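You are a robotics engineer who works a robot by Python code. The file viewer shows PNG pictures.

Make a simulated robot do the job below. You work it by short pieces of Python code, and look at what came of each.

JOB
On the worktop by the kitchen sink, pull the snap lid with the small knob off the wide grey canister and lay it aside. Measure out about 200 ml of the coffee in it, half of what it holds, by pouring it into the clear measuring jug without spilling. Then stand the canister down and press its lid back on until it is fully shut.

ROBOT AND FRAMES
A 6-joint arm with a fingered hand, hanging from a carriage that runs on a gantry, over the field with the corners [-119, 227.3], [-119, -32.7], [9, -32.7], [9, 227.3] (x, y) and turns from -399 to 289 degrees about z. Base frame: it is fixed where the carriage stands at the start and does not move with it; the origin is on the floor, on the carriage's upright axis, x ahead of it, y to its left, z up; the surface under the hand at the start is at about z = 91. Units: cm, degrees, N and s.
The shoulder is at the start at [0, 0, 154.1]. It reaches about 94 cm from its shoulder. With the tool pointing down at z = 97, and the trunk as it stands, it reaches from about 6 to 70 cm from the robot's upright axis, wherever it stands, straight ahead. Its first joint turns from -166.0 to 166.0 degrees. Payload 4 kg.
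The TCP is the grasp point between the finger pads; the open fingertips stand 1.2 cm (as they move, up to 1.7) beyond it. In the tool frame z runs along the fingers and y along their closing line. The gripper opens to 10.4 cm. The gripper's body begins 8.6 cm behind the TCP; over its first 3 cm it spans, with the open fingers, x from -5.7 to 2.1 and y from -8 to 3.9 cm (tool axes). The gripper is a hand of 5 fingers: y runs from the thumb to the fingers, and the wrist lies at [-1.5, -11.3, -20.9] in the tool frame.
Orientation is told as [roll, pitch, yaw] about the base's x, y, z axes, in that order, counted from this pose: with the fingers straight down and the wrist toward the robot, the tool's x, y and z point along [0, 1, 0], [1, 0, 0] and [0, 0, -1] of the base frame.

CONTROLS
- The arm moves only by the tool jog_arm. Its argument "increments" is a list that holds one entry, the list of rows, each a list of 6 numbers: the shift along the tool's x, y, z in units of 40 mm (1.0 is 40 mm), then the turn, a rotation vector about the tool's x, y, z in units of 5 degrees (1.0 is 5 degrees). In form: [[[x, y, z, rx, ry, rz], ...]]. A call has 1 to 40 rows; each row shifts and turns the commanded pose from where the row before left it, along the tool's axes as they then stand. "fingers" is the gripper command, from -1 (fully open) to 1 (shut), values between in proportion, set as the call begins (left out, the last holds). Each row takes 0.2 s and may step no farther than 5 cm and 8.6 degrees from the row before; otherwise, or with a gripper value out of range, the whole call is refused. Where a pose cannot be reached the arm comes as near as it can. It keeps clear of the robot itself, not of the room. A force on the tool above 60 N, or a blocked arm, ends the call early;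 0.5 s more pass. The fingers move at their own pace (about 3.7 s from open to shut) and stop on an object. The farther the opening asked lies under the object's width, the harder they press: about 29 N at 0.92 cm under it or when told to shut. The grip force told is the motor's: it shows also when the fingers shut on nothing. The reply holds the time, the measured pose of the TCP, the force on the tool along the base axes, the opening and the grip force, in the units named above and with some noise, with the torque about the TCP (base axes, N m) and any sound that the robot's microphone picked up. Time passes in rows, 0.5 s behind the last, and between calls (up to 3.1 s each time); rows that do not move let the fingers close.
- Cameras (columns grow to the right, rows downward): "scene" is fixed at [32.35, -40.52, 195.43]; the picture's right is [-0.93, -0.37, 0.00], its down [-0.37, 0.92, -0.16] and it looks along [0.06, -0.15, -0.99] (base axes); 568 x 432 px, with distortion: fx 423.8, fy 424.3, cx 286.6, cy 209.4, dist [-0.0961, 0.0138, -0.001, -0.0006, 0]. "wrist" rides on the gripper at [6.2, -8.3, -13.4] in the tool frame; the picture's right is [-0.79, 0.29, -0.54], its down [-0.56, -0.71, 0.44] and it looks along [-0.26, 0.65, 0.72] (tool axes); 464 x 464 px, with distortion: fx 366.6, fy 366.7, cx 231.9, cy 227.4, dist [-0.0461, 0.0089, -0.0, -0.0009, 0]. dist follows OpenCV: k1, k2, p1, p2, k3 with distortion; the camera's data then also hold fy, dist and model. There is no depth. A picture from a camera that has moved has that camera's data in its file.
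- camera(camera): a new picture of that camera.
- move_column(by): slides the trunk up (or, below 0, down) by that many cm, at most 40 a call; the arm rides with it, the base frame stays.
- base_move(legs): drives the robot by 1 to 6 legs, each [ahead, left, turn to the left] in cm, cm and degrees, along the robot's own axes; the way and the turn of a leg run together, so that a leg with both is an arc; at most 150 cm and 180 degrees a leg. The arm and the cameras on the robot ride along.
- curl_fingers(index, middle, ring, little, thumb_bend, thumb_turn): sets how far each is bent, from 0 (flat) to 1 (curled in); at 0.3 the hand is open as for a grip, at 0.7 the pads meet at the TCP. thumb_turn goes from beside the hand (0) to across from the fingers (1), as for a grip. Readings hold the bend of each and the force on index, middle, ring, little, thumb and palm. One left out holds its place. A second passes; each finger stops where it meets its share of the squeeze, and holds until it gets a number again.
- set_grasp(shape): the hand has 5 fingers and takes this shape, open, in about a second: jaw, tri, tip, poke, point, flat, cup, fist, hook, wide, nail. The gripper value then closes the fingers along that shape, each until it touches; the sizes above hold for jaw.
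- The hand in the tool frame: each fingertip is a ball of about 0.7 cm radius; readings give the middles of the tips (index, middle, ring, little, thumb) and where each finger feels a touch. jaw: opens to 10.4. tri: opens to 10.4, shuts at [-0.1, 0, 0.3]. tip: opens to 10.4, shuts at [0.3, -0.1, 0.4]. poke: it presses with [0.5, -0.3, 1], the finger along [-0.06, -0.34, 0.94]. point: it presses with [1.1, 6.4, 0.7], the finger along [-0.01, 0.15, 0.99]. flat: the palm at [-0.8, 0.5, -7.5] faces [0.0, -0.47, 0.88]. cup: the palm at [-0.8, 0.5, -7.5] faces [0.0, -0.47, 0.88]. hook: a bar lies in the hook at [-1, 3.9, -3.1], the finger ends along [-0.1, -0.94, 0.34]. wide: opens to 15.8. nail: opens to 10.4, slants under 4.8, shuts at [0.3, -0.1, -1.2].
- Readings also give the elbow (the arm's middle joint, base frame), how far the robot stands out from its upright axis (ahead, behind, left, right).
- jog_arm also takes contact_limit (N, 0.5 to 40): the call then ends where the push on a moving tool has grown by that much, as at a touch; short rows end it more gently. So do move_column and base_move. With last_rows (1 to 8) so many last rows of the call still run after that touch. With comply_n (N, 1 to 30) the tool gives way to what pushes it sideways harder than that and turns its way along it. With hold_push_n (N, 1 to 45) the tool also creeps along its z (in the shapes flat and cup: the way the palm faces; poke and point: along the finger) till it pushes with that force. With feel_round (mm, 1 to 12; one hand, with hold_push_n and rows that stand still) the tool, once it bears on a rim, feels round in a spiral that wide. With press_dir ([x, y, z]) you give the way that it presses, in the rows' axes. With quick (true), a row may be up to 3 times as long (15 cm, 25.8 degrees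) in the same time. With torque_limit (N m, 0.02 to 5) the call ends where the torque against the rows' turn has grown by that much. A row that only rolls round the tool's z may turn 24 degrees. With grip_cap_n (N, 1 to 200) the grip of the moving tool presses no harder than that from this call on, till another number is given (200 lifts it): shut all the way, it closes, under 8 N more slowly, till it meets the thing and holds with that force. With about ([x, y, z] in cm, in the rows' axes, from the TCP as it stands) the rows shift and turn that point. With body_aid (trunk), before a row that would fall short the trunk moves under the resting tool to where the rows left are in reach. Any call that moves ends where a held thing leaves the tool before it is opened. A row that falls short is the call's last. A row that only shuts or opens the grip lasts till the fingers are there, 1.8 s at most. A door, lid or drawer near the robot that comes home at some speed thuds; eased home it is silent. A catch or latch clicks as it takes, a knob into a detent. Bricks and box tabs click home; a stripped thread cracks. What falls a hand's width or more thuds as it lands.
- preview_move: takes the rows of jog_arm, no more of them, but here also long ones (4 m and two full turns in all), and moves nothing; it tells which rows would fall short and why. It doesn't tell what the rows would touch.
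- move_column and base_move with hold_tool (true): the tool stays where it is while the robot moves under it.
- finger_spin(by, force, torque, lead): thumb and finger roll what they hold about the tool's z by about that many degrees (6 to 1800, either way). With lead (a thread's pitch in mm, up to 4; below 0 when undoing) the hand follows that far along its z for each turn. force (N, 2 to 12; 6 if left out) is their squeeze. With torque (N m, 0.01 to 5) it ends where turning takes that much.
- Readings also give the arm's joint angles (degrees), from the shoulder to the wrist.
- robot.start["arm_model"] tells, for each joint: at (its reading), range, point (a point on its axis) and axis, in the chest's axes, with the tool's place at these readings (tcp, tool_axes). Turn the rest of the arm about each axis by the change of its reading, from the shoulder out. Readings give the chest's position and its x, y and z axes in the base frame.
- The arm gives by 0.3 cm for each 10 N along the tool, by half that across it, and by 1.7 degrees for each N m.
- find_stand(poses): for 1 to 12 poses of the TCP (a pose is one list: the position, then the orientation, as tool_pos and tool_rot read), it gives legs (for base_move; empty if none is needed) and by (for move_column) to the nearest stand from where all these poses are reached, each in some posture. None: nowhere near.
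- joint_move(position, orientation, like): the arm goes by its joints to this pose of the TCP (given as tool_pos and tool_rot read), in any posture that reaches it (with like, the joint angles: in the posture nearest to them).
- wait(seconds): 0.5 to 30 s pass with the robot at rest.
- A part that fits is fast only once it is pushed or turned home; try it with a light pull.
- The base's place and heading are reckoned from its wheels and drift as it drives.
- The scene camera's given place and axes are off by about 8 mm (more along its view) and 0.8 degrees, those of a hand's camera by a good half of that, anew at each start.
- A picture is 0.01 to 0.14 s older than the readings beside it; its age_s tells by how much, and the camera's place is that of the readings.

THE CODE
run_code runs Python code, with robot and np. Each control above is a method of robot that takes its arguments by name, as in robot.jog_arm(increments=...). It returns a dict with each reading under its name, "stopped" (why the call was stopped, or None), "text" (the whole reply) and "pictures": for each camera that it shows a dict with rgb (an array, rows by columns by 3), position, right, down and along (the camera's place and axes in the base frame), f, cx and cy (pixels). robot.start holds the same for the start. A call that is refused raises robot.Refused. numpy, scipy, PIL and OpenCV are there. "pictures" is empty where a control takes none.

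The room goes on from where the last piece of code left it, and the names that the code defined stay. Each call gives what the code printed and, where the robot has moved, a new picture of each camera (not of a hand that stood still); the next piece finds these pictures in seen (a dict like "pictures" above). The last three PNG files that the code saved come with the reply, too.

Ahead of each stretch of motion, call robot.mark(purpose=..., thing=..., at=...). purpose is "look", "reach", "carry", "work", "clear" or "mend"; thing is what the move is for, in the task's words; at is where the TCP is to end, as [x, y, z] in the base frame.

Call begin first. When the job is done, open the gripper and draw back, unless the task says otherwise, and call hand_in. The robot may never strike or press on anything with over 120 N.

Request:
begin()

```text
The code runs in /workdir/runs/start0.
time: 0.0
tool_pos: [19.88, -47.0, 98.08]
tool_rot: [0.0, 0.0, 0.0]
contact_force: [-0.8, -0.3, -0.7]
wrist_torque: [0.0, -0.02, 0.0]
width: 10.39
grip_force: 0.1
shape: jaw
bend: [0.3, 0.3, 0.3, 0.3, 0.3, 0.98]
finger forces: [0.1, 0.0, 0.0, 0.0, 0.1, 0.0]
fingertips: [[1.14, 5.81, 0.37], [-0.96, 5.9, 0.41], [-3.07, 5.95, 0.0], [-5.51, 5.51, -1.78], [0.0, -5.88, 0.23]]
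joint angles: [89.2, 32.9, 0.0, 52.9, -83.6, -52.7, -6.9]
elbow: [0.4, -23.49, 124.66]
trunk travel left (down, up): [-57.2, 2.6]
robot x, y, heading: [-0.06, -0.21, -0.4]
stands out: [27.4, 9.4, 9.4, 53.3]
chest position: [-0.03, -0.13, 154.2]
chest axes: [[1.0, 0.0, 0.0], [0.0, 1.0, 0.0], [0.0, 0.0, 1.0]]
at 0 s; pictures: scene, wrist
```

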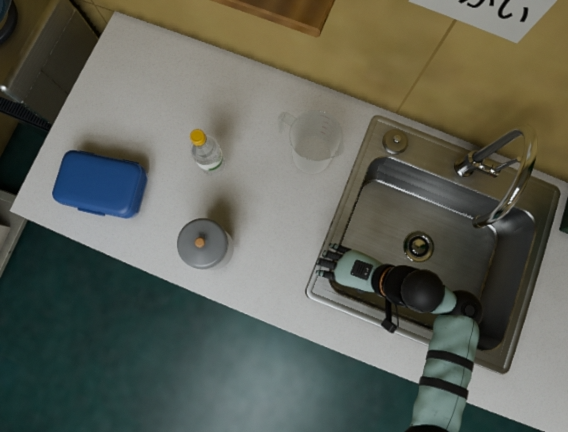

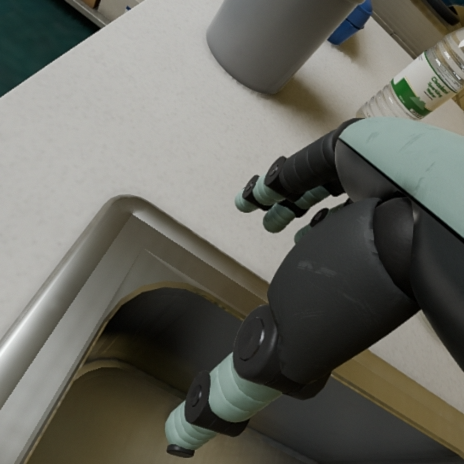

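```python
import cv2, json
from PIL import Image
s=robot.start
print(s.keys())
for k,v in s.items():
    if k not in('pictures','text'): print(k,v)
for n,p in s['pictures'].items():
    print(n,{k:v for k,v in p.items() if k!='rgb'})
im=s['pictures']['scene']['rgb']
Image.fromarray(im[80:300,140:380]).resize((1200,1100),Image.BICUBIC).save('a.png')
Image.fromarray(s['pictures']['wrist']['rgb']).resize((928,928),Image.BICUBIC).save('b.png')
```

```text
dict_keys(['stopped', 'text', 'time', 'tool_pos', 'tool_rot', 'contact_force', 'wrist_torque', 'width', 'grip_force', 'shape', 'bend', 'finger forces', 'fingertips', 'joint angles', 'elbow', 'trunk travel left (down, up)', 'robot x, y, heading', 'stands out', 'chest position', 'chest axes', 'pictures', 'arm_model'])
stopped None
time 0.0
tool_pos [19.88, -47.0, 98.08]
tool_rot [0.0, 0.0, 0.0]
contact_force [-0.8, -0.3, -0.7]
wrist_torque [0.0, -0.02, 0.0]
width 10.39
grip_force 0.1
shape jaw
bend [0.3, 0.3, 0.3, 0.3, 0.3, 0.98]
finger forces [0.1, 0.0, 0.0, 0.0, 0.1, 0.0]
fingertips [[1.14, 5.81, 0.37], [-0.96, 5.9, 0.41], [-3.07, 5.95, 0.0], [-5.51, 5.51, -1.78], [0.0, -5.88, 0.23]]
joint angles [89.2, 32.9, 0.0, 52.9, -83.6, -52.7, -6.9]
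elbow [0.4, -23.49, 124.66]
trunk travel left (down, up) [-57.2, 2.6]
robot x, y, heading [-0.06, -0.21, -0.4]
stands out [27.4, 9.4, 9.4, 53.3]
chest position [-0.03, -0.13, 154.2]
chest axes [[1.0, 0.0, 0.0], [0.0, 1.0, 0.0], [0.0, 0.0, 1.0]]
arm_model {'at': [89.17, 32.93, 0.0, 52.89, -83.65, -52.74, -6.91], 'range': [[-164.0, 164.0], [-66.0, 124.0], [0.0, 0.0], [2.0, 147.0], [-84.0, 84.0], [-115.0, 115.0], [-172.0, 172.0]], 'point': [[0.0, 0.0, 10.28], [0.0, 0.0, 0.0], [0.09, -6.13, -9.46], [0.34, -23.58, -29.51], [0.7, -47.83, -35.04], [8.48, -48.58, -35.11], [12.69, -48.58, -40.7]], 'axis': [[0.0, 0.0, -1.0], [-0.9999, -0.0146, 0.0], [0.0, 0.0, 0.0], [-0.9999, -0.0146, 0.0], [-0.0011, 0.0729, -0.9973], [-0.0962, -0.9927, -0.0725], [0.6018, 0.0, -0.7987]], 'slides': [False, False, False, False, False, False, False], 'tcp': [19.82, -47.08, -56.03], 'tool_axes': [[0.0001, 1.0, 0.0001], [1.0, -0.0001, 0.0], [0.0, 0.0001, -1.0]]}
scene {'position': array([ 32.35, -40.52, 195.43]), 'right': array([-0.9279, -0.3729,  0.    ]), 'down': array([-0.3678,  0.9154, -0.1635]), 'along': array([ 0.061 , -0.1517, -0.9865]), 'f': 423.8, 'cx': 286.6, 'cy': 209.4, 'fy': 424.3, 'dist': array([-0.0961,  0.0138, -0.001 , -0.0006,  0.    ]), 'model': 'radial', 'age_s': 0.079}
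wrist {'position': array([ 11.56, -40.84, 111.58]), 'right': array([ 0.2883, -0.7889,  0.5427]), 'down': array([-0.7057, -0.5582, -0.4364]), 'along': array([ 0.6473, -0.2572, -0.7177]), 'f': 366.6, 'cx': 231.9, 'cy': 227.4, 'fy': 366.7, 'dist': array([-0.0461,  0.0089, -0.    , -0.0009,  0.    ]), 'model': 'radial', 'age_s': 0.081}
at 0 s; pictures: a.png, b.png
```

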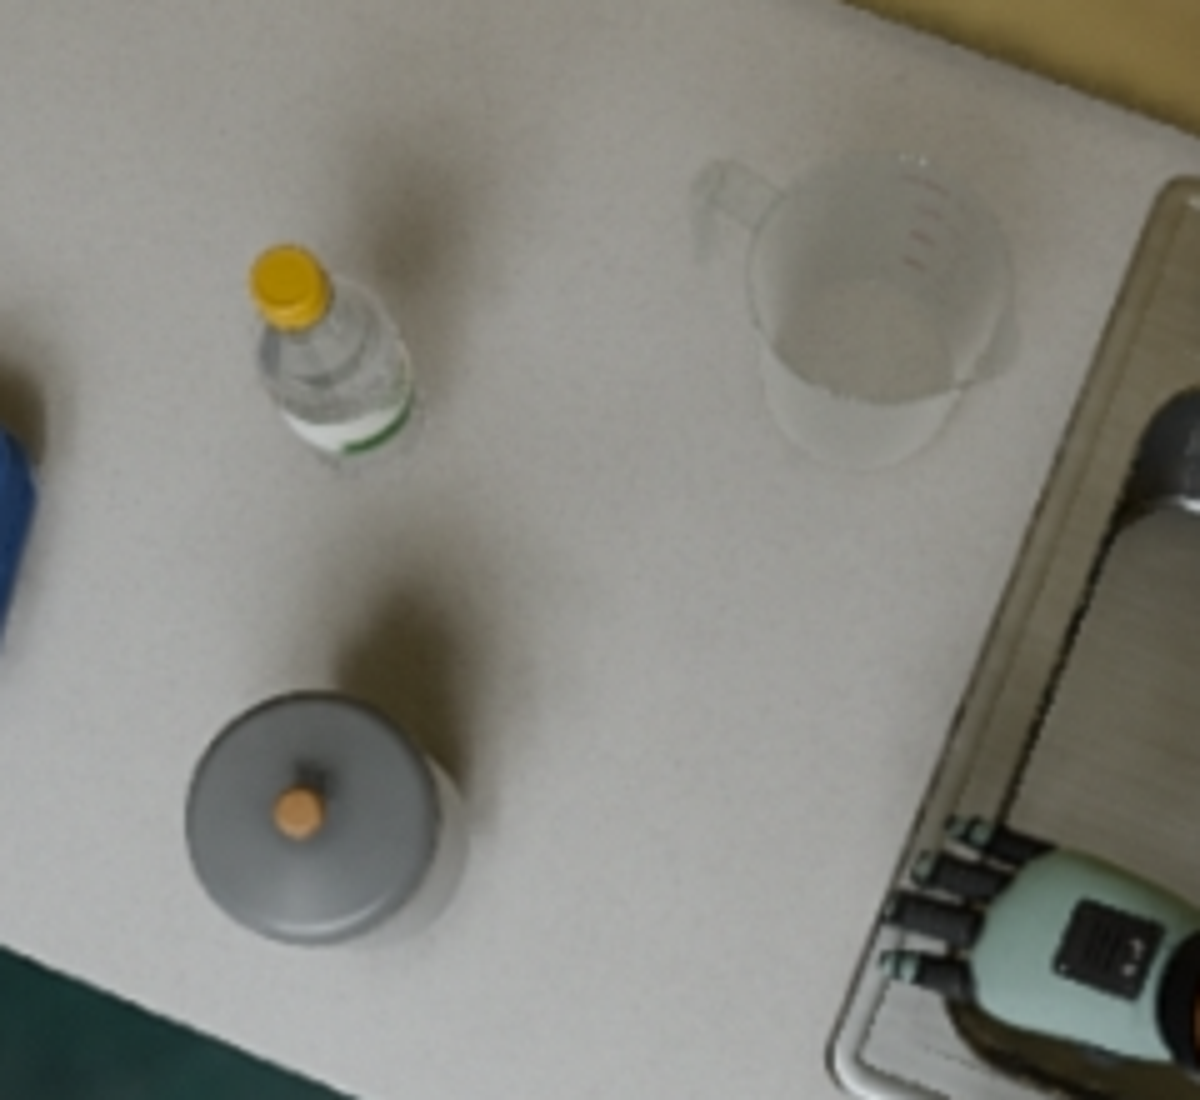

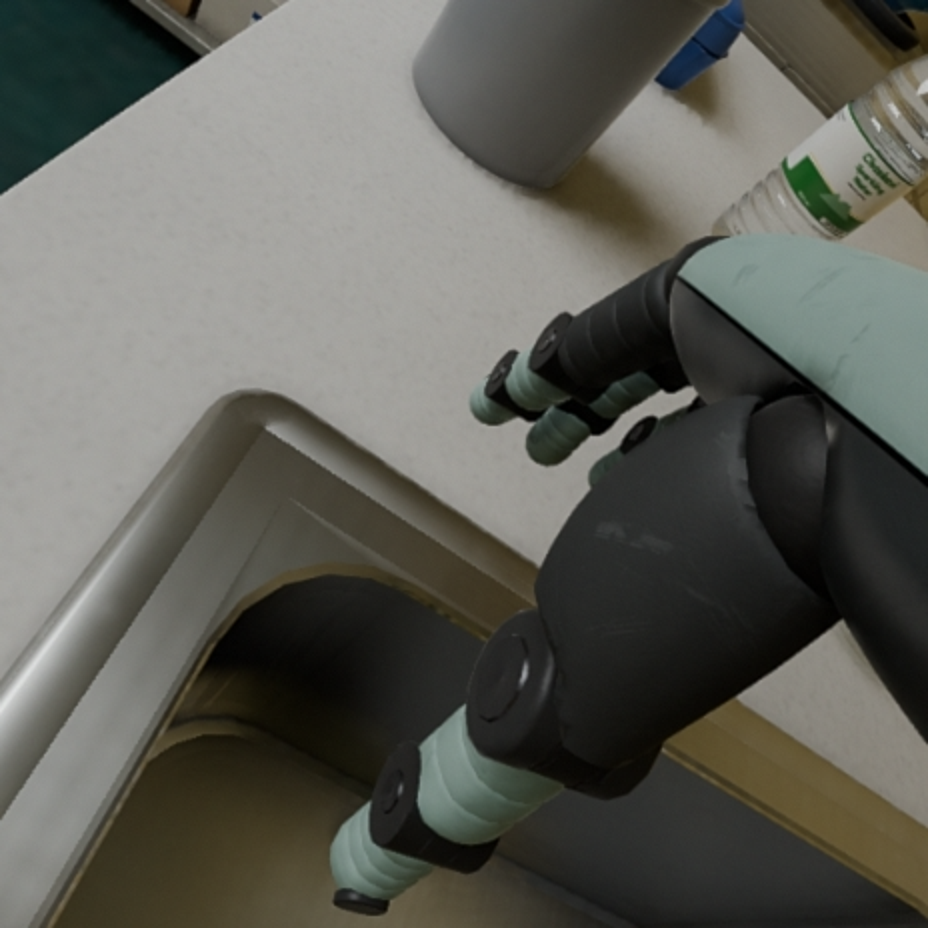

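```python
from scipy.spatial.transform import Rotation as Rot
from scipy.optimize import least_squares
np.set_printoptions(precision=2,suppress=True)
def Kof(p): return np.array([[p['f'],0,p['cx']],[0,p['fy'],p['cy']],[0,0,1.]])
def Rc(p): return np.array([p['right'],p['down'],p['along']])
def ray(p,uv):
    n=cv2.undistortPoints(np.array(uv,float).reshape(-1,1,2),Kof(p),np.array(p['dist'])).reshape(-1,2)
    d=np.c_[n,np.ones(len(n))]@Rc(p)
    return d/np.linalg.norm(d,axis=1)[:,None]
def onz(p,uv,z):
    d=ray(p,uv); return p['position']+d*((z-p['position'][2])/d[:,2])[:,None]
def proj(p,X):
    X=np.array(X,float).reshape(-1,3); c=(X-p['position'])@Rc(p).T
    return cv2.projectPoints(c,np.zeros(3),np.zeros(3),Kof(p),np.array(p['dist']))[0].reshape(-1,2)
def avgpic(cam,n=6):
    ps=[robot.camera(camera=cam)['pictures'][cam] for _ in range(n)]
    p=dict(ps[-1]); p['rgb']=np.mean([q['rgb'].astype(float) for q in ps],0).round().astype(np.uint8)
    for k in('position','right','down','along'): p[k]=np.mean([q[k] for q in ps],0)
    return p
S0=s['pictures']['scene']; W0=s['pictures']['wrist']
c=lambda x,y:[140+(x+.5)/5-.5,80+(y+.5)/5-.5]
for z in (91,100,103,106,108):
    print(z,'lid',onz(S0,[c(313,818),c(186,818),c(440,818),c(313,690),c(313,945)],z).round(1).tolist())
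    print('  knob',onz(S0,[c(298,813)],z),'jug',onz(S0,[c(880,278),c(748,278),c(1012,278)],z).round(1).tolist())
print('jug base',onz(S0,[c(862,370),c(862,470),c(762,370)],91))
print('bottle',onz(S0,[c(355,410)],91),onz(S0,[c(286,280)],112))
print('can base wrist',onz(W0,np.array([[413,75],[425,110],[460,148],[500,175],[545,188]])/2,91))
print('edge',onz(S0,[[10,210],[415,382],[113,13],[378,108],[306,294],[376,116]],91))
print('edge w',onz(W0,np.array([[0,195],[290,0],[240,392]])/2,91))
print('box',onz(S0,[[53,197],[135,216],[147,168],[68,150]],96))
```

```text
91 lid [[55.0, -40.9, 91.0], [60.9, -38.5, 91.0], [49.2, -43.3, 91.0], [57.6, -46.8, 91.0], [52.5, -35.2, 91.0]]
  knob [[ 55.83 -40.87  91.  ]] jug [[39.1, -77.4, 91.0], [45.4, -74.8, 91.0], [32.8, -79.9, 91.0]]
100 lid [[53.1, -40.9, 100.0], [58.5, -38.7, 100.0], [47.7, -43.1, 100.0], [55.4, -46.2, 100.0], [50.8, -35.7, 100.0]]
  knob [[ 53.8  -40.84 100.  ]] jug [[38.5, -74.2, 100.0], [44.3, -71.9, 100.0], [32.7, -76.5, 100.0]]
103 lid [[52.4, -40.9, 103.0], [57.6, -38.8, 103.0], [47.2, -43.0, 103.0], [54.7, -46.1, 103.0], [50.2, -35.8, 103.0]]
  knob [[ 53.13 -40.83 103.  ]] jug [[38.3, -73.1, 103.0], [43.9, -70.9, 103.0], [32.7, -75.4, 103.0]]
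106 lid [[51.8, -40.9, 106.0], [56.8, -38.8, 106.0], [46.8, -42.9, 106.0], [54.0, -45.9, 106.0], [49.6, -36.0, 106.0]]
  knob [[ 52.45 -40.82 106.  ]] jug [[38.1, -72.1, 106.0], [43.5, -69.9, 106.0], [32.7, -74.3, 106.0]]
108 lid [[51.3, -40.9, 108.0], [56.3, -38.9, 108.0], [46.4, -42.8, 108.0], [53.5, -45.8, 108.0], [49.3, -36.1, 108.0]]
  knob [[ 52.01 -40.81 108.  ]] jug [[38.0, -71.4, 108.0], [43.3, -69.2, 108.0], [32.7, -73.5, 108.0]]
jug base [[ 38.16 -72.41  91.  ]
 [ 36.26 -67.51  91.  ]
 [ 42.91 -70.5   91.  ]]
bottle [[ 61.43 -60.81  91.  ]] [[ 60.5  -60.76 112.  ]]
can base wrist [[ 50.51 -37.3   91.  ]
 [ 48.46 -38.94  91.  ]
 [ 47.75 -41.52  91.  ]
 [ 48.26 -44.07  91.  ]
 [ 50.38 -46.67  91.  ]]
edge [[105.51 -29.55  91.  ]
 [ -5.43 -29.15  91.  ]
 [104.95 -90.24  91.  ]
 [ 26.57 -90.56  91.  ]
 [ 26.68 -39.03  91.  ]
 [ 26.32 -88.25  91.  ]]
edge w [[ 27.76 -30.57  91.  ]
 [ 48.34 -30.57  91.  ]
 [ 26.63 -40.05  91.  ]]
box [[ 92.96 -37.21  96.  ]
 [ 71.66 -40.74  96.  ]
 [ 73.97 -52.58  96.  ]
 [ 94.86 -49.35  96.  ]]
at 0 s; pictures: none, as the robot has not moved
```

```python
AM=s['arm_model']
R0=np.array([[0,1,0],[1,0,0],[0,0,-1.]]).T
def rpy2R(r): return Rot.from_euler('xyz',r,degrees=True).as_matrix()@R0
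def R2rpy(R): return Rot.from_matrix(R@R0.T).as_euler('xyz',degrees=True)
q0=np.array(AM['at']); PT=np.array(AM['point']); AX=np.array(AM['axis']); RG=np.array(AM['range'])
def fk(q,pts=False):
    R=np.eye(3); t=np.zeros(3); P=[]
    for i in range(7):
        P.append(R@PT[i]+t)
        if i==2: continue
        Ri=Rot.from_rotvec(AX[i]/np.linalg.norm(AX[i])*np.radians(q[i]-q0[i])).as_matrix()
        t=R@(PT[i]-Ri@PT[i])+t; R=R@Ri
    o=(R@np.array(AM['tcp'])+t, R@np.array(AM['tool_axes']).T)
    return o+(np.array(P),) if pts else o
print(fk(np.zeros(7),True))
print(fk(np.array([0,0,0,90,0,0,0.]),True))
SA=avgpic('scene',10); WA=avgpic('wrist',6)
def crop(p,x0,y0,x1,y1,k,name,gain=None,pts=None):
    im=p['rgb'][y0:y1,x0:x1].astype(float)
    if gain: im=np.clip((im-gain[0])*255/(gain[1]-gain[0]),0,255)
    im=cv2.resize(im.astype(np.uint8),None,fx=k,fy=k,interpolation=cv2.INTER_CUBIC)
    if pts is not None:
        for u,v in proj(p,pts):
            if abs(u)<2000 and abs(v)<2000: cv2.circle(im,(int(round((u-x0+.5)*k-.5)),int(round((v-y0+.5)*k-.5))),1,(255,0,0),-1)
    Image.fromarray(im).save(name)
crop(SA,265,95,360,190,10,'a.png',(110,180))
crop(SA,165,205,245,285,12,'b.png',(30,190))
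crop(WA,190,0,400,110,5,'c.png')
print(robot.wait(seconds=0.5)['text'] if False else '')
```

```text
(array([ -3.54,   1.5 , -93.53]), array([[-0. ,  0.8, -0.6],
       [ 1. ,  0. , -0. ],
       [-0. , -0.6, -0.8]]), array([[  0.  ,   0.  ,  10.28],
       [  0.  ,   0.  ,   0.  ],
       [  0.  ,   0.  , -11.27],
       [  3.75,  -0.  , -37.59],
       [  0.  ,   0.  , -62.18],
       [ -0.  ,  -0.  , -70.  ],
       [ -0.  ,  -0.  , -76.99]]))
(array([ 59.69,   1.5 , -44.88]), array([[-0. ,  0.6,  0.8],
       [ 1. ,  0. ,  0. ],
       [-0. ,  0.8, -0.6]]), array([[  0.  ,   0.  ,  10.28],
       [  0.  ,   0.  ,   0.  ],
       [  0.  ,   0.  , -11.27],
       [  3.75,  -0.  , -37.59],
       [ 28.34,   0.  , -41.34],
       [ 36.16,   0.  , -41.34],
       [ 43.16,   0.  , -41.34]]))
at 0 s; pictures: a.png, b.png, c.png
```

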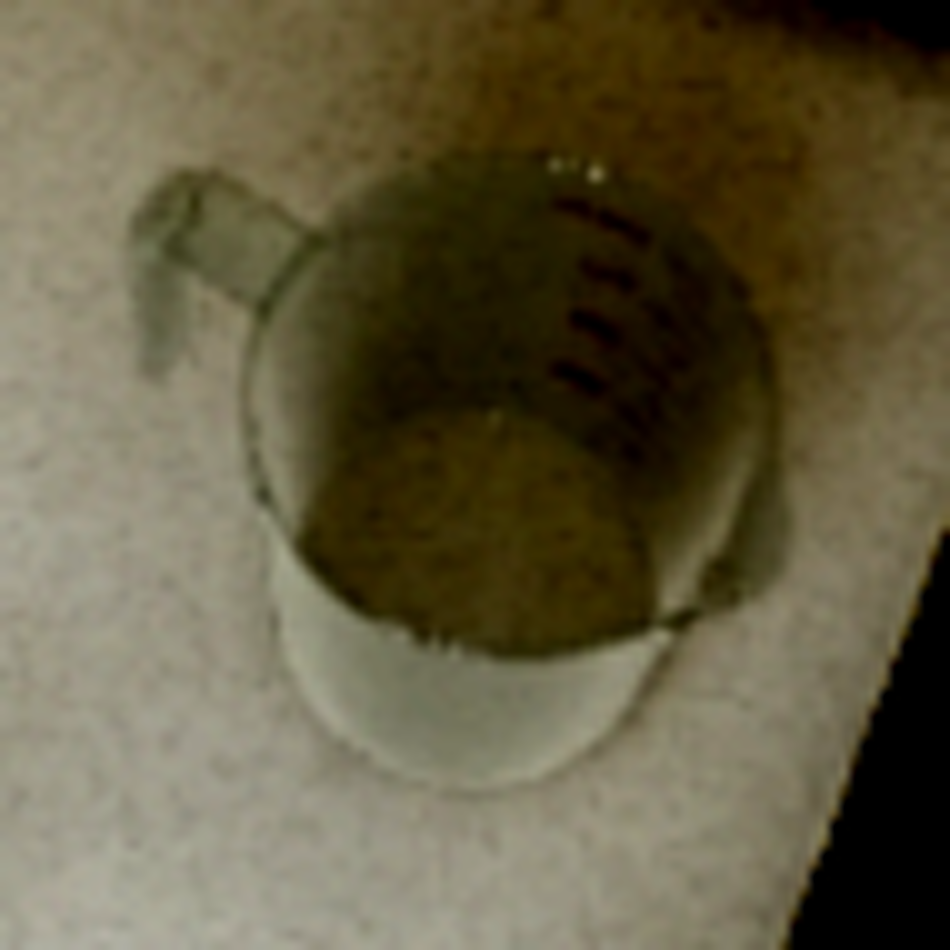

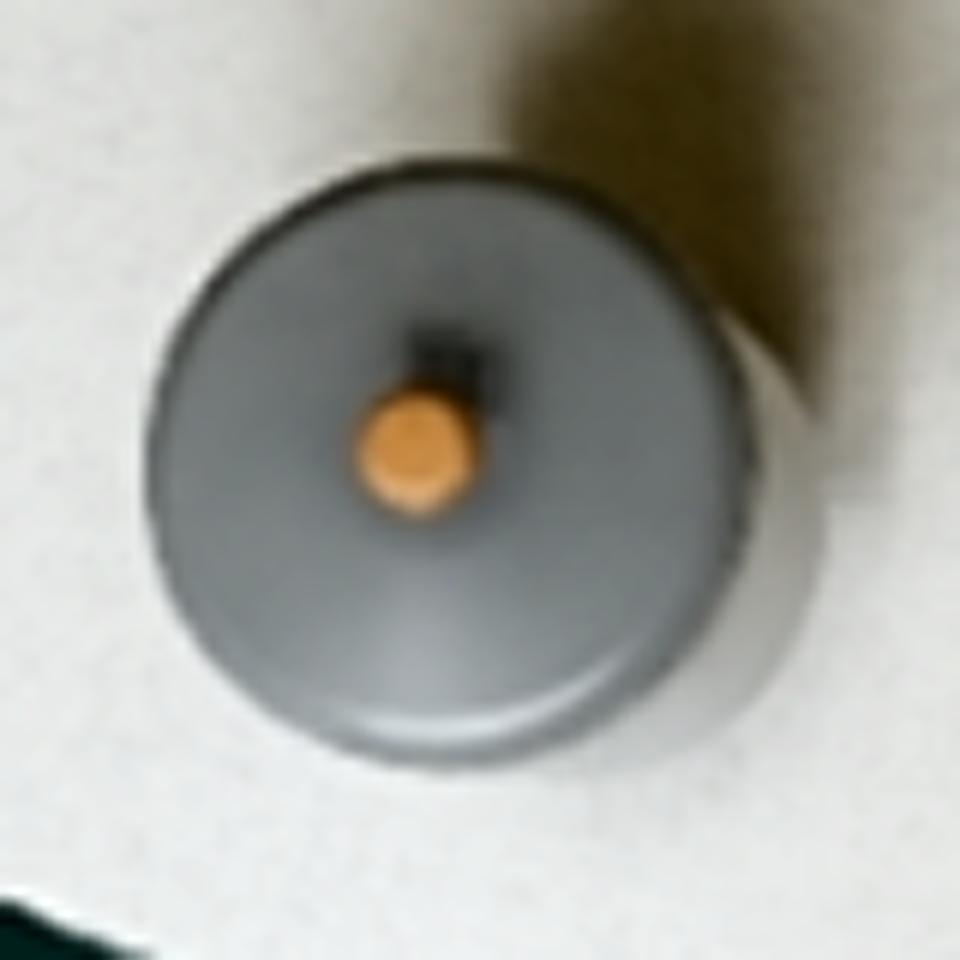

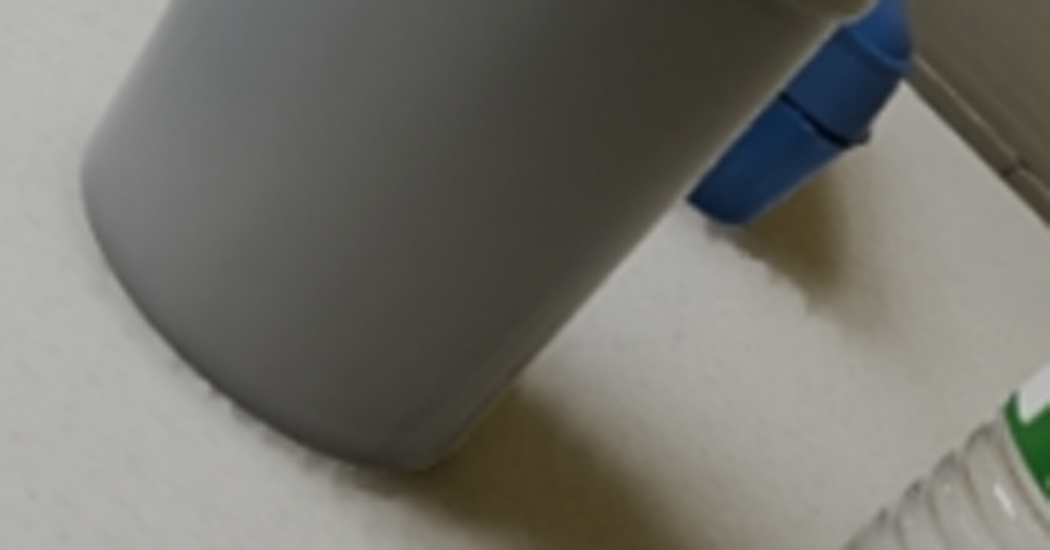

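```python
def unc(pts,x0,y0,k): return (np.array(pts,float)+.5)/k-.5+[x0,y0]
def circ(P):
    P=np.array(P)[:,:2]; A=np.c_[2*P,np.ones(len(P))]; w=np.linalg.lstsq(A,(P**2).sum(1),rcond=None)[0]
    return np.r_[w[:2],np.sqrt(w[2]+w[0]**2+w[1]**2)]
jr=unc([[243,400],[262,305],[318,238],[400,172],[500,150],[620,172],[745,290],[776,400],[765,490],[600,645],[520,657],[420,638],[330,585],[265,495]],265,95,10)
jb=unc([[277,600],[295,680],[350,750],[420,787],[480,793],[560,775],[630,720],[665,650]],265,95,10)
print('jug base',circ(onz(SA,jb,91)))
for z in(101,103,104,105,106): print(z,'jug rim',circ(onz(SA,jr,z)))
lid=unc([[143,463],[200,280],[330,180],[450,155],[600,195],[715,305],[760,463],[715,625],[600,735],[450,772],[300,730],[190,625]],165,205,12)
cb=unc([[735,320],[785,375],[815,430],[827,520],[812,610],[770,685],[700,745]],165,205,12)
print('can base scene',circ(onz(SA,cb,91)),onz(SA,cb,91))
for z in(102,103,104,105,106): print(z,'lid',circ(onz(SA,lid,z)))
wb=unc([[83,190],[98,240],[135,305],[180,355],[240,405],[310,445],[370,465],[415,471]],190,0,5)
print('can base wrist',circ(onz(WA,wb,91)))
ws=unc([[90,150],[130,72],[170,3],[450,445],[560,330],[690,190],[830,35],[868,10]],190,0,5)
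d=ray(WA,ws); az=np.degrees(np.arctan2(d[:,1],d[:,0])); print(az, WA['position'][2]+41*d[:,2]/np.hypot(d[:,0],d[:,1]))
print('faucet',onz(SA,[[462,167]],92),onz(SA,[[478,222],[528,160],[520,133]],115),onz(SA,[[478,222],[528,160],[520,133]],125))
IDX=[0,1,3,4,5,6]
def ik(p,R,chest,qs=None,n=12):
    out=[]; rng=np.random.default_rng(0)
    for k in range(n):
        x0=(np.array(qs)[IDX] if (qs is not None and k==0) else rng.uniform(RG[IDX,0],RG[IDX,1]))
        x0=np.clip(x0,RG[IDX,0]+.01,RG[IDX,1]-.01)
        def f(x):
            q=np.zeros(7); q[IDX]=x; pp,RR=fk(q)
            return np.r_[pp+chest-p,30*Rot.from_matrix(RR@R.T).as_rotvec()]
        r=least_squares(f,x0,bounds=(RG[IDX,0],RG[IDX,1]),max_nfev=60)
        if r.cost<1e-3:
            q=np.zeros(7); q[IDX]=r.x
            if all(np.abs(q-o).max()>2 for o in out): out.append(q)
    return out
def side(psi,pitch=0):
    z=np.array([np.cos(np.radians(psi)),np.sin(np.radians(psi)),0]); x=np.array([0,0,1.]); y=np.cross(z,x)
    return Rot.from_rotvec(-y*np.radians(pitch)).as_matrix()@np.c_[x,y,z]
print(side(0,30))
```

```text
jug base [ 38.07 -72.11   5.03]
101 jug rim [ 38.46 -73.98   6.2 ]
103 jug rim [ 38.33 -73.27   6.07]
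104 jug rim [ 38.27 -72.91   6.01]
105 jug rim [ 38.2  -72.56   5.94]
106 jug rim [ 38.14 -72.21   5.88]
can base scene [ 52.29 -40.75   5.34] [[ 50.77 -45.86  91.  ]
 [ 49.36 -45.2   91.  ]
 [ 48.34 -44.39  91.  ]
 [ 47.39 -42.77  91.  ]
 [ 46.95 -40.96  91.  ]
 [ 47.16 -39.23  91.  ]
 [ 48.01 -37.56  91.  ]]
102 lid [ 52.69 -40.92   5.72]
103 lid [ 52.48 -40.92   5.66]
104 lid [ 52.26 -40.91   5.6 ]
105 lid [ 52.04 -40.91   5.53]
106 lid [ 51.82 -40.9    5.47]
can base wrist [ 52.96 -41.92   5.3 ]
[ 5.67  5.86  5.92 -8.81 -8.94 -8.99 -8.96 -9.25] [ 90.83  92.8   94.49  91.2   94.92  98.85 102.6  103.35]
faucet [[  1.13 -83.37  92.  ]] [[  1.67 -64.51 115.  ]
 [ -4.41 -80.57 115.  ]
 [ -1.24 -85.47 115.  ]] [[  5.49 -61.53 125.  ]
 [  0.16 -75.59 125.  ]
 [  2.93 -79.88 125.  ]]
[[ 0.5   0.    0.87]
 [ 0.   -1.    0.  ]
 [ 0.87  0.   -0.5 ]]
at 0 s; pictures: none, as the robot has not moved
```

```python
import time
C=np.array([52.6,-41.5]); J=np.array([38.4,-72.8])
def marg(q): return np.min(np.minimum(q-RG[:,0],RG[:,1]-q)[IDX])
def show(name,p,R,ch,n=8):
    o=ik(np.array(p),R,np.array(ch),q0,n)
    print('  ',name,[ (q[IDX].round().astype(int).tolist()) for q in o])
def hv(a): return np.array([np.cos(np.radians(a)),np.sin(np.radians(a)),0])
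def pourpose(psi,dl,th,lipz=108.5,back=2.5):
    R=side(psi); d=hv(psi+dl); ax=np.cross([0,0,1],d)
    lip_t=np.array([4.5,0,-2.])+R.T@d*5.3
    R2=Rot.from_rotvec(ax*np.radians(th)).as_matrix()@R
    L=np.r_[J,lipz]-d*back
    return L-R2@lip_t,R2
t=time.time()
for ch in ([0,0,154],[0,0,140],[8,-20,154],[8,-10,145]):
    print(ch)
    for yaw in(0,-40): show(f'knob {yaw}',np.r_[C,106],rpy2R([0,0,yaw]),ch,4)
    for psi in(20,0,-30): show(f'side {psi}',np.r_[C,99]+2*hv(psi),side(psi),ch,4)
    for psi,dl in((-30,0),(-60,0),(-60,40)):
        for th in(0,45,72): show(f'pour {psi} {dl} {th}',*pourpose(psi,dl,th),ch,4)
print(time.time()-t)
```

```text
[0, 0, 154]
   knob 0 [[52, 47, 43, -52, -53, 0]]
   knob -40 [[39, 32, 69, 1, -65, 0]]
   side 20 []
   side 0 []
   side -30 []
   pour -30 0 0 []
   pour -30 0 45 [[64, 34, 57, 13, -35, 59]]
   pour -30 0 72 [[57, 53, 35, 40, -48, 30]]
   pour -60 0 0 []
   pour -60 0 45 [[46, 51, 23, 53, -25, 75]]
   pour -60 0 72 []
   pour -60 40 0 []
   pour -60 40 45 []
   pour -60 40 72 []
[0, 0, 140]
   knob 0 [[54, 56, 52, -80, -61, 31]]
   knob -40 [[36, 40, 82, 28, -84, -24]]
   side 20 [[56, 25, 54, -40, 9, 83]]
   side 0 [[43, 15, 69, -6, 6, 89]]
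   side -30 [[21, 23, 55, 46, 8, 98]]
   pour -30 0 0 [[67, 30, 55, 0, 5, 90]]
   pour -30 0 45 [[62, 37, 77, 22, -57, 48]]
   pour -30 0 72 [[55, 61, 47, 63, -60, 4]]
   pour -60 0 0 []
   pour -60 0 45 [[45, 50, 53, 71, -40, 44]]
   pour -60 0 72 []
   pour -60 40 0 []
   pour -60 40 45 [[51, 40, 57, 51, -13, 41]]
   pour -60 40 72 [[49, 48, 50, 59, -17, 11]]
[8, -20, 154]
   knob 0 []
   knob -40 [[13, 11, 105, 66, -73, -43]]
   side 20 [[45, -1, 61, -32, 26, 75]]
   side 0 [[15, -3, 64, 25, 27, 102]]
   side -30 []
   pour -30 0 0 [[66, -1, 73, 1, 18, 90]]
   pour -30 0 45 [[58, -1, 107, 23, -49, 51]]
   pour -30 0 72 []
   pour -60 0 0 [[30, 14, 49, 69, 10, 116]]
   pour -60 0 45 []
   pour -60 0 72 []
   pour -60 40 0 [[39, 13, 52, 60, 13, 112]]
   pour -60 40 45 [[40, 5, 85, 61, -9, 46]]
   pour -60 40 72 [[37, 11, 88, 71, -16, 9]]
[8, -10, 145]
   knob 0 [[35, 32, 94, 80, -111, -109]]
   knob -40 [[40, 19, 109, -21, -90, 22]]
   side 20 [[58, 4, 73, -42, 9, 82]]
   side 0 [[39, -3, 83, -2, 11, 90]]
   side -30 [[9, 7, 68, 59, 8, 102]]
   pour -30 0 0 [[73, 9, 77, -6, 4, 90]]
   pour -30 0 45 [[66, 16, 102, 19, -61, 49]]
   pour -30 0 72 []
   pour -60 0 0 [[43, 17, 66, 54, 4, 96]]
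   pour -60 0 45 []
   pour -60 0 72 []
   pour -60 40 0 [[51, 18, 64, 46, 6, 96]]
   pour -60 40 45 [[51, 17, 87, 52, -17, 35]]
   pour -60 40 72 [[48, 24, 86, 64, -22, 0]]
4.134920120239258
at 0 s; pictures: none, as the robot has not moved
```

```python
from scipy.spatial.transform import Slerp
from scipy.interpolate import CubicSpline, PchipInterpolator
for ch in ([0,0,143],):
    for yaw in(-20,-30): 
        show(f'knob {yaw}',np.r_[C,106],rpy2R([0,0,yaw]),ch,4); show(f'knob hi {yaw}',np.r_[C,115],rpy2R([0,0,yaw]),ch,4)
        show(f'lid {yaw}',[44,-57.5,94],rpy2R([0,0,yaw]),ch,4); show(f'lid hi {yaw}',[44,-57.5,110],rpy2R([0,0,yaw]),ch,4)
    for psi in(-15,): 
        show(f'side {psi}',np.r_[C,98.6]+1.4*hv(psi),side(psi),ch,4); show(f'preside {psi}',np.r_[C,99]-8*hv(psi),side(psi),ch,4)
    for psi,dl in((-25,0),(-30,15)):
        for th in(0,45,78): show(f'pour {psi} {dl} {th}',*pourpose(psi,dl,th),ch,4)
cmd={'p':np.array(s['tool_pos'],float),'R':rpy2R(s['tool_rot'])}
last=s
def rows_for(poses,p=None,R=None):
    p=cmd['p'] if p is None else p; R=cmd['R'] if R is None else R; rows=[]
    for p2,R2 in poses:
        rows.append(np.r_[R.T@(p2-p)/4,Rot.from_matrix(R.T@R2).as_rotvec(degrees=True)/5].tolist()); p,R=p2,R2
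    return rows
def path(wps,step=3.,rstep=6.,ease=True,n=None):
    P=np.array([cmd['p']]+[np.array(w[0],float) for w in wps]); Rs=Rot.from_matrix([cmd['R']]+[w[1] for w in wps])
    seg=[max(np.linalg.norm(P[i+1]-P[i])/step,np.degrees((Rs[i].inv()*Rs[i+1]).magnitude())/rstep,1e-3) for i in range(len(wps))]
    T=np.r_[0,np.cumsum(seg)]
    n=n or max(1,int(np.ceil(T[-1]*(1.3 if ease else 1))))
    u=np.arange(1,n+1)/n
    if ease and n>3:
        v=np.minimum(1,np.minimum(np.arange(n)+.7,n-np.arange(n)-.3)/(0.22*n)); u=np.cumsum(v)/v.sum()
    t=np.clip(u*T[-1],0,T[-1]); sp=PchipInterpolator(T,P); sl=Slerp(T,Rs)
    return [(sp(x),sl(x).as_matrix()) for x in t]
def brief(r):
    print('\n'.join(l for l in r['text'].split('\n') if not l.startswith(('chest axes','stands out','elbow','trunk travel','robot x'))))
def go(poses,hold=0,quiet=False,**kw):
    global last
    rows=rows_for(poses)+[[0.]*6]*hold
    r=robot.jog_arm(increments=[rows],**kw); last=r
    if r['stopped'] or any(k in kw for k in('hold_push_n','comply_n')) :
        cmd['p']=np.array(r['tool_pos'],float); cmd['R']=rpy2R(r['tool_rot'])
    elif poses: cmd['p'],cmd['R']=np.array(poses[-1][0],float),poses[-1][1]
    if not quiet: brief(r)
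    return r
RK=rpy2R([0,0,-30])
ps=path([([27,-45,110],rpy2R([0,0,-12])),([41,-39,121],rpy2R([0,0,-25]))])
print(len(ps)); print(robot.preview_move(increments=[rows_for(ps)])['text'])
tips=np.array(s['fingertips'])@R0.T+s['tool_pos']
crop(WA,140,130,340,464,4,'a.png',pts=tips)
```

```text
knob -20 [[50, 45, 69, -63, -70, 36]]
   knob hi -20 []
   lid -20 []
   lid hi -20 [[65, 62, 40, -59, -60, 17]]
   knob -30 [[47, 41, 75, -49, -76, 34]]
   knob hi -30 []
   lid -30 [[61, 52, 31, -27, -47, -6]]
   lid hi -30 [[64, 57, 51, -55, -66, 24]]
   side -15 [[31, 17, 60, 21, 12, 95]]
   preside -15 [[37, 1, 81, 16, 7, 92]]
   pour -25 0 0 [[71, 34, 42, -9, 14, 88]]
   pour -25 0 45 [[67, 35, 73, 7, -53, 56]]
   pour -25 0 78 [[56, 63, 37, 55, -58, 6]]
   pour -30 15 0 [[69, 36, 39, -2, 15, 89]]
   pour -30 15 45 [[65, 34, 71, 13, -41, 48]]
   pour -30 15 78 [[55, 53, 52, 50, -48, 1]]
15
would fall short: row 1, 2, 3, 4, 5, 6, 7, 8, 9, 10, 11, 12, 13, 14 (row 1: joint 4 at its end (1 is at the shoulder); short by 0.5 cm and 0.0 degrees; the last pose is in reach with the trunk moved by -5.0 cm; with body_aid the robot looks for a place from which the rows are in reach)
fingertips at the last pose, as now bent (base frame): [[46.7, -40.5, 120.7], [45.9, -42.5, 120.6], [45.0, -44.4, 121.0], [43.6, -46.4, 122.8], [35.6, -36.6, 120.8]]
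at 0 s; pictures: scene, wrist, a.png
```

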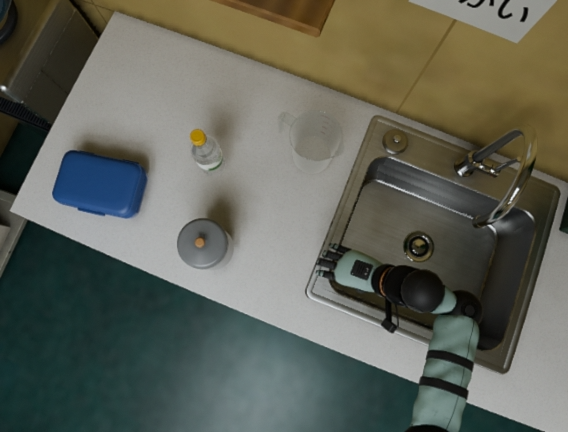

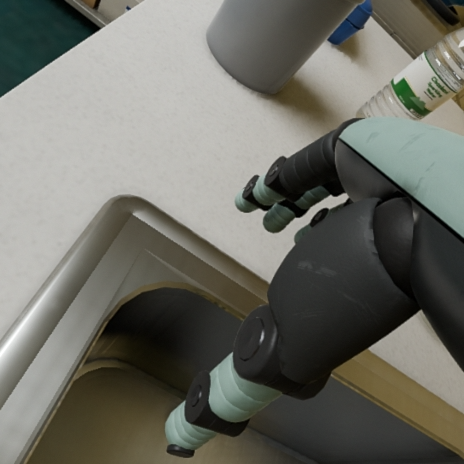

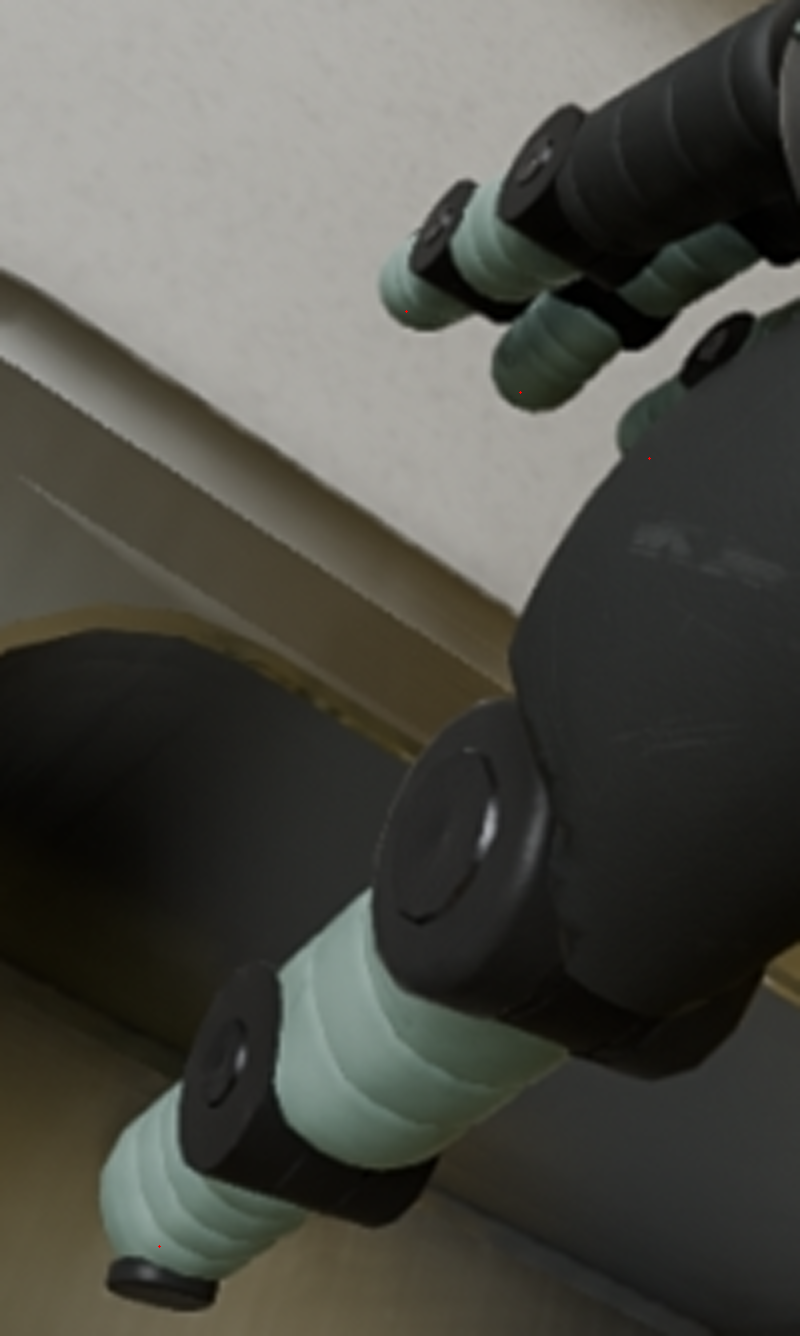

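```python
def track(poses,q=None,chest=None,verbose=True):
    q=np.array(last['joint angles'] if q is None else q,float); chest=np.array(last['chest position'] if chest is None else chest,float); Q=[];E=[]
    for p,R in poses:
        def f(x):
            qq=np.zeros(7); qq[IDX]=x; pp,RR=fk(qq)
            return np.r_[pp+chest-p,30*Rot.from_matrix(RR@R.T).as_rotvec()]
        r=least_squares(f,np.clip(q[IDX],RG[IDX,0]+.01,RG[IDX,1]-.01),bounds=(RG[IDX,0],RG[IDX,1]))
        q=np.zeros(7); q[IDX]=r.x; Q.append(q); E.append(np.sqrt(2*r.cost))
    Q=np.array(Q)
    if verbose: print('err',round(max(E),2),'min',Q.min(0)[IDX].round(),'max',Q.max(0)[IDX].round(),'dq',np.abs(np.diff(Q,axis=0)).max().round(1) if len(Q)>1 else 0)
    return Q
RK=rpy2R([0,0,-42])
ps=path([([25,-45,107],rpy2R([0,0,-28])),([41,-39,116],RK)])
track(ps); print(len(ps)); print(robot.preview_move(increments=[rows_for(ps)])['text'])
CT=R0.T@(WA['position']-np.array(s['tool_pos'])); CR=Rc(WA)@R0
print(CT,CR)
def camat(p,R):
    c=dict(WA); c['position']=np.array(p)+R@CT; c['right'],c['down'],c['along']=CR@R.T; return c
for p in([41,-39,116],[40,-36,114],[44,-38,115],[52.6,-41.5,112]):
    print(p,proj(camat(p,RK),[np.r_[C,107],np.r_[C,104],np.r_[C,91],np.r_[J,100]]).round().tolist())
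for z in(106,110,114): show(f'knob {z}',np.r_[C,z],RK,[0,0,143],4)
show('lid',[44,-57.5,110],RK,[0,0,154],4);show('lid',[44,-57.5,94],RK,[0,0,143],4)
```

```text
err 1.72 min [ 55.  22.  55. -84. -82.  -5.] max [ 89.  32.  99. -84. -53.  73.] dq 8.8
15
would fall short: row 2, 3, 4, 5, 6, 7, 8, 9, 10, 11, 12 (row 2: joint 4 at its end (1 is at the shoulder); short by 1.2 cm and 3.0 degrees; another posture of the arm reaches the last pose; with body_aid the robot looks for a place from which the rows are in reach)
fingertips at the last pose, as now bent (base frame): [[46.0, -42.2, 115.7], [44.7, -43.8, 115.6], [43.2, -45.4, 116.0], [41.3, -46.9, 117.8], [36.6, -35.2, 115.8]]
[  6.16  -8.32 -13.5 ] [[-0.79  0.29 -0.54]
 [-0.56 -0.71  0.44]
 [-0.26  0.65  0.72]]
[41, -39, 116] [[146.0, 186.0], [132.0, 205.0], [91.0, 262.0], [370.0, 309.0]]
[40, -36, 114] [[187.0, 163.0], [171.0, 183.0], [122.0, 244.0], [390.0, 293.0]]
[44, -38, 115] [[173.0, 214.0], [157.0, 232.0], [109.0, 284.0], [390.0, 327.0]]
[52.6, -41.5, 112] [[182.0, 329.0], [160.0, 341.0], [101.0, 372.0], [429.0, 402.0]]
   knob 106 [[36, 37, 81, 22, -80, -17]]
   knob 110 [[32, 44, 79, 55, -83, -47]]
   knob 114 [[47, 51, 75, -78, -87, 74], [31, 52, 73, 83, -83, -74], [41, 42, 86, -16, -92, 16]]
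   lid [[58, 45, 52, -20, -60, 4]]
   lid [[58, 46, 43, -15, -52, -1]]
at 0 s; pictures: scene, wrist
```

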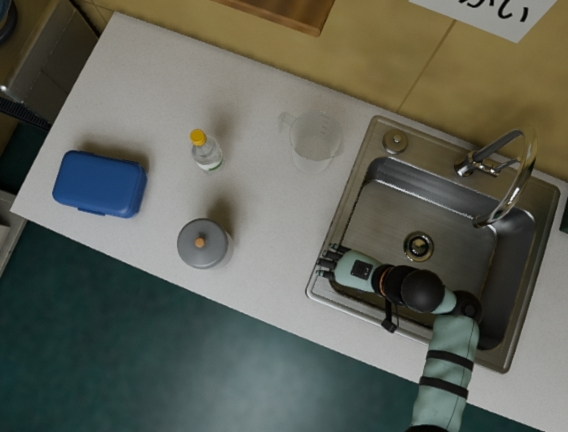

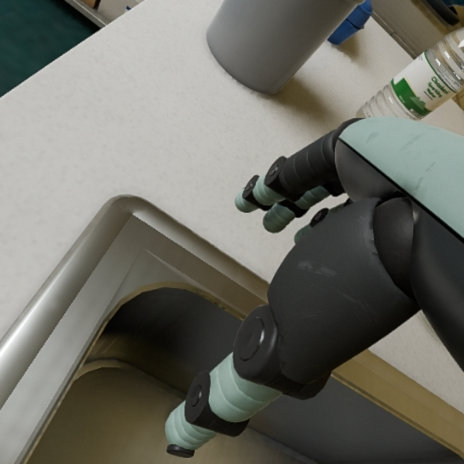

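```python
def jpath(p,R,n,q=None,chest=None,qe=None):
    q=np.array(last['joint angles'] if q is None else q,float); chest=np.array(last['chest position'] if chest is None else chest,float)
    q=track([(cmd['p'],cmd['R'])],q,chest,False)[0]
    sol=ik(np.array(p,float),R,chest,q if qe is None else qe,8); q1=min(sol,key=lambda x:np.abs(x-(q if qe is None else qe)).sum())
    v=np.minimum(1,np.minimum(np.arange(n)+.7,n-np.arange(n)-.3)/(0.22*n)); u=np.cumsum(v)/v.sum()
    out=[]
    for t in u:
        pp,RR=fk(q+(q1-q)*t); out.append((pp+chest,Rot.from_matrix(RR).as_matrix()))
    out[-1]=(np.array(p,float),R); print('q1',q1)
    return out
ps=jpath([43,-41,113],RK,15)
for p,R in ps: print(p,R2rpy(R))
print(robot.preview_move(increments=[rows_for(ps)])['text'])
print(proj(camat([43,-41,113],RK),[np.r_[C,107],np.r_[C,104],np.r_[C,91],np.r_[J,100]]).round().tolist())
```

```text
q1 [ 52.07  25.74   0.    94.38 -43.26 -81.17  34.84]
[ 20.24 -47.15  98.18] [-0.12  0.52 -0.61]
[ 21.14 -47.5   98.47] [-0.45  1.71 -2.14]
[ 22.61 -47.96  99.01] [-1.08  3.33 -4.69]
[ 24.49 -48.35  99.83] [-1.96  4.84 -8.  ]
[ 26.43 -48.55 100.8 ] [ -2.87   5.85 -11.46]
[ 28.43 -48.53 101.91] [ -3.71   6.37 -15.04]
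[ 30.45 -48.29 103.14] [ -4.39   6.41 -18.68]
[ 32.5  -47.82 104.47] [ -4.83   6.05 -22.35]
[ 34.52 -47.11 105.88] [ -4.94   5.33 -26.  ]
[ 36.52 -46.17 107.37] [ -4.66   4.34 -29.62]
[ 38.46 -45.   108.91] [ -3.94   3.16 -33.18]
[ 40.32 -43.59 110.5 ] [ -2.76   1.9  -36.69]
[ 41.78 -42.28 111.82] [ -1.44   0.87 -39.52]
[ 42.65 -41.39 112.65] [ -0.45   0.25 -41.28]
[ 43. -41. 113.] [  0.   0. -42.]
every row is in reach
fingertips at the last pose, as now bent (base frame): [[48.0, -44.1, 112.7], [46.7, -45.8, 112.6], [45.3, -47.3, 113.0], [43.4, -48.8, 114.8], [38.6, -37.1, 112.8]]
[[142.0, 189.0], [127.0, 210.0], [83.0, 272.0], [388.0, 321.0]]
at 0 s; pictures: scene, wrist
```

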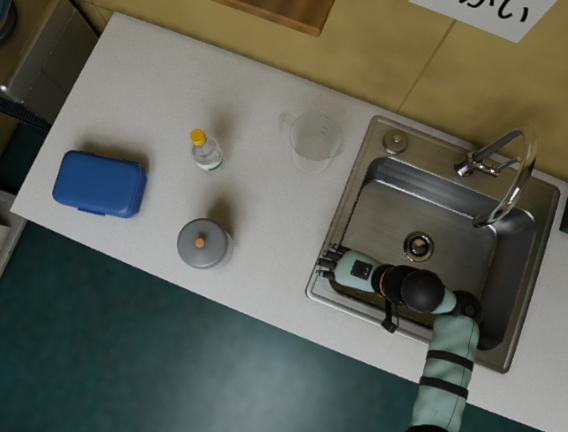

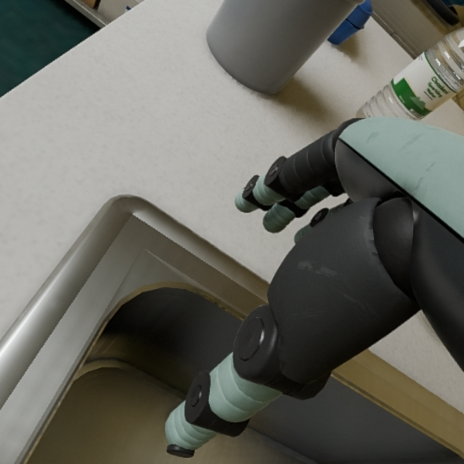

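```python
robot.mark(purpose='reach',thing='the small knob of the snap lid',at=[52.6,-41.5,106.5])
r=robot.set_grasp(shape='tri'); brief(r)
r=go(ps,fingers=0.0)
W1=avgpic('wrist',5); L1=r
crop(W1,20,130,270,380,4,'a.png')
```

```text
time: 0.9
tool_pos: [19.88, -47.01, 98.08]
tool_rot: [0.0, 0.0, 0.0]
contact_force: [-0.2, -0.9, 0.0]
wrist_torque: [-0.01, 0.04, 0.03]
width: 10.39
grip_force: 0.0
shape: tri
bend: [0.3, 0.3, 0.92, 0.92, 0.3, 0.98]
finger forces: [0.0, 0.1, 0.0, 0.0, 0.0, 0.1]
fingertips: [[1.14, 5.81, 0.37], [-0.96, 5.9, 0.41], [-2.63, -0.76, -4.99], [-4.16, -1.07, -5.61], [0.0, -5.88, 0.23]]
joint angles: [89.2, 32.9, 0.0, 52.9, -83.7, -52.7, -6.9]
chest position: [-0.03, -0.13, 154.2]
time: 4.4
tool_pos: [42.93, -41.09, 112.96]
tool_rot: [-0.2, 0.0, -42.1]
contact_force: [-0.6, 0.1, 0.1]
wrist_torque: [0.01, 0.03, -0.03]
width: 5.12
grip_force: 0.1
shape: tri
bend: [0.5, 0.5, 0.95, 0.96, 0.5, 1.0]
finger forces: [0.0, 0.0, 0.0, 0.1, 0.0, 0.1]
fingertips: [[0.82, 3.27, 0.41], [-0.94, 3.28, 0.32], [-2.62, -0.69, -5.53], [-4.21, -1.07, -6.17], [0.0, -3.33, 0.36]]
joint angles: [52.4, 26.0, 0.0, 94.2, -43.9, -81.1, 35.2]
joints allow a turn about the tool's z of: [0.0, 0.0]
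chest position: [-0.03, -0.13, 154.2]
at 4 s; pictures: scene, wrist, a.png
```

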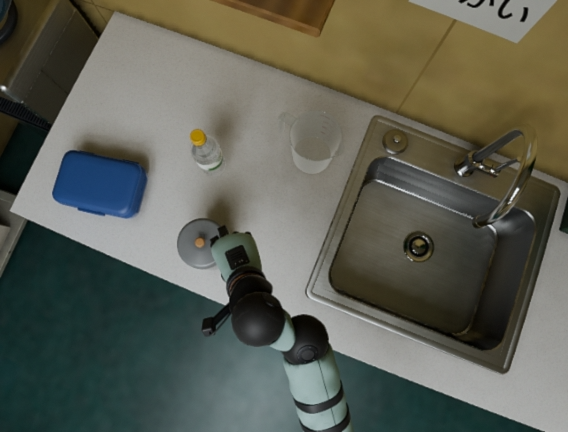

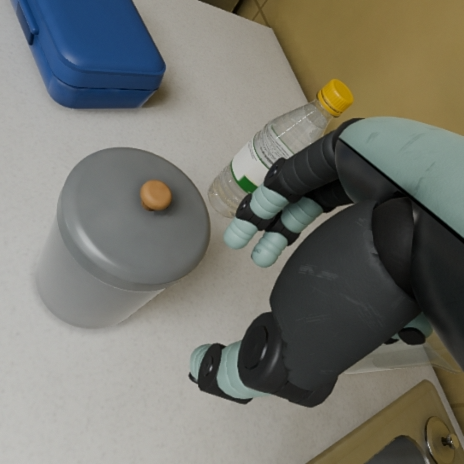

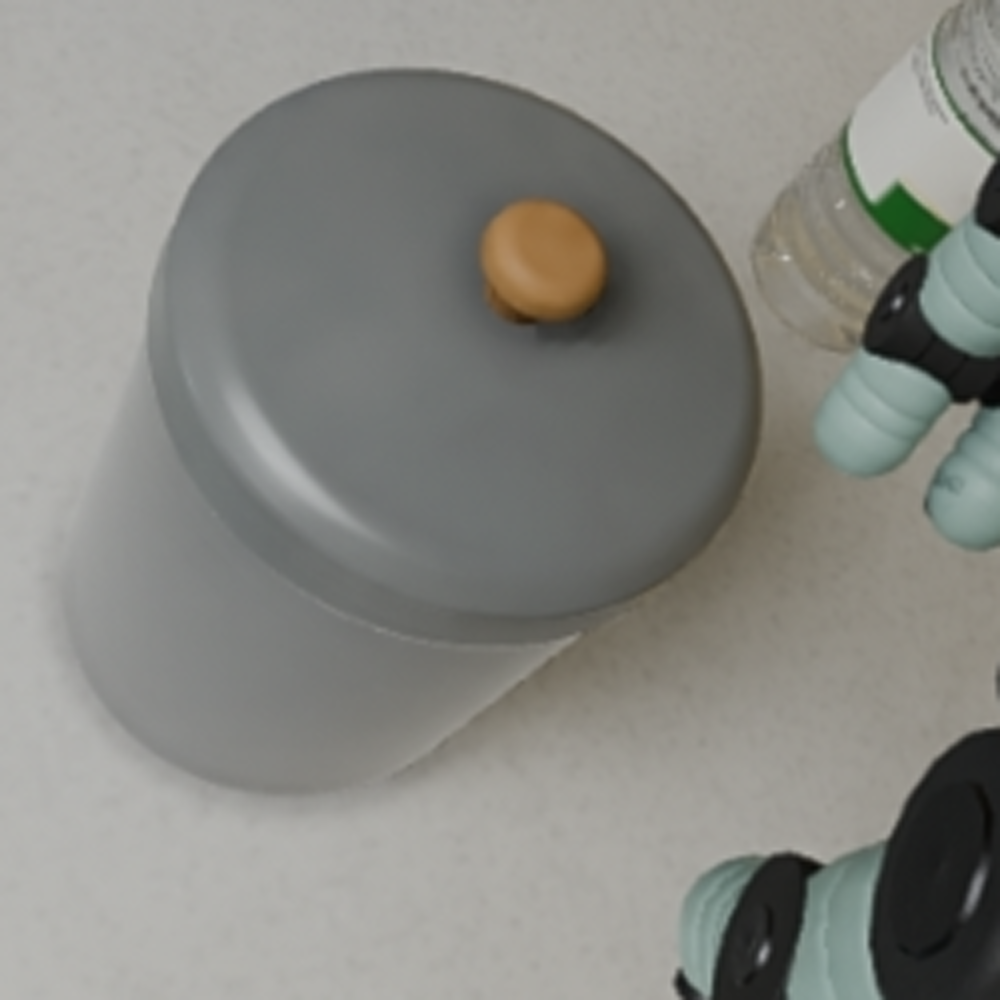

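```python
S1=avgpic('scene',6)
crop(W1,170,60,464,464,3,'a.png')
crop(S1,180,100,440,360,4,'b.png')
print(W1['position'],L1['tool_pos'],rpy2R(L1['tool_rot']).T@(W1['position']-L1['tool_pos']))
```

```text
[ 40.95 -30.92 126.37] [42.93, -41.09, 112.96] [  6.17  -8.29 -13.43]
at 4 s; pictures: a.png, b.png
```

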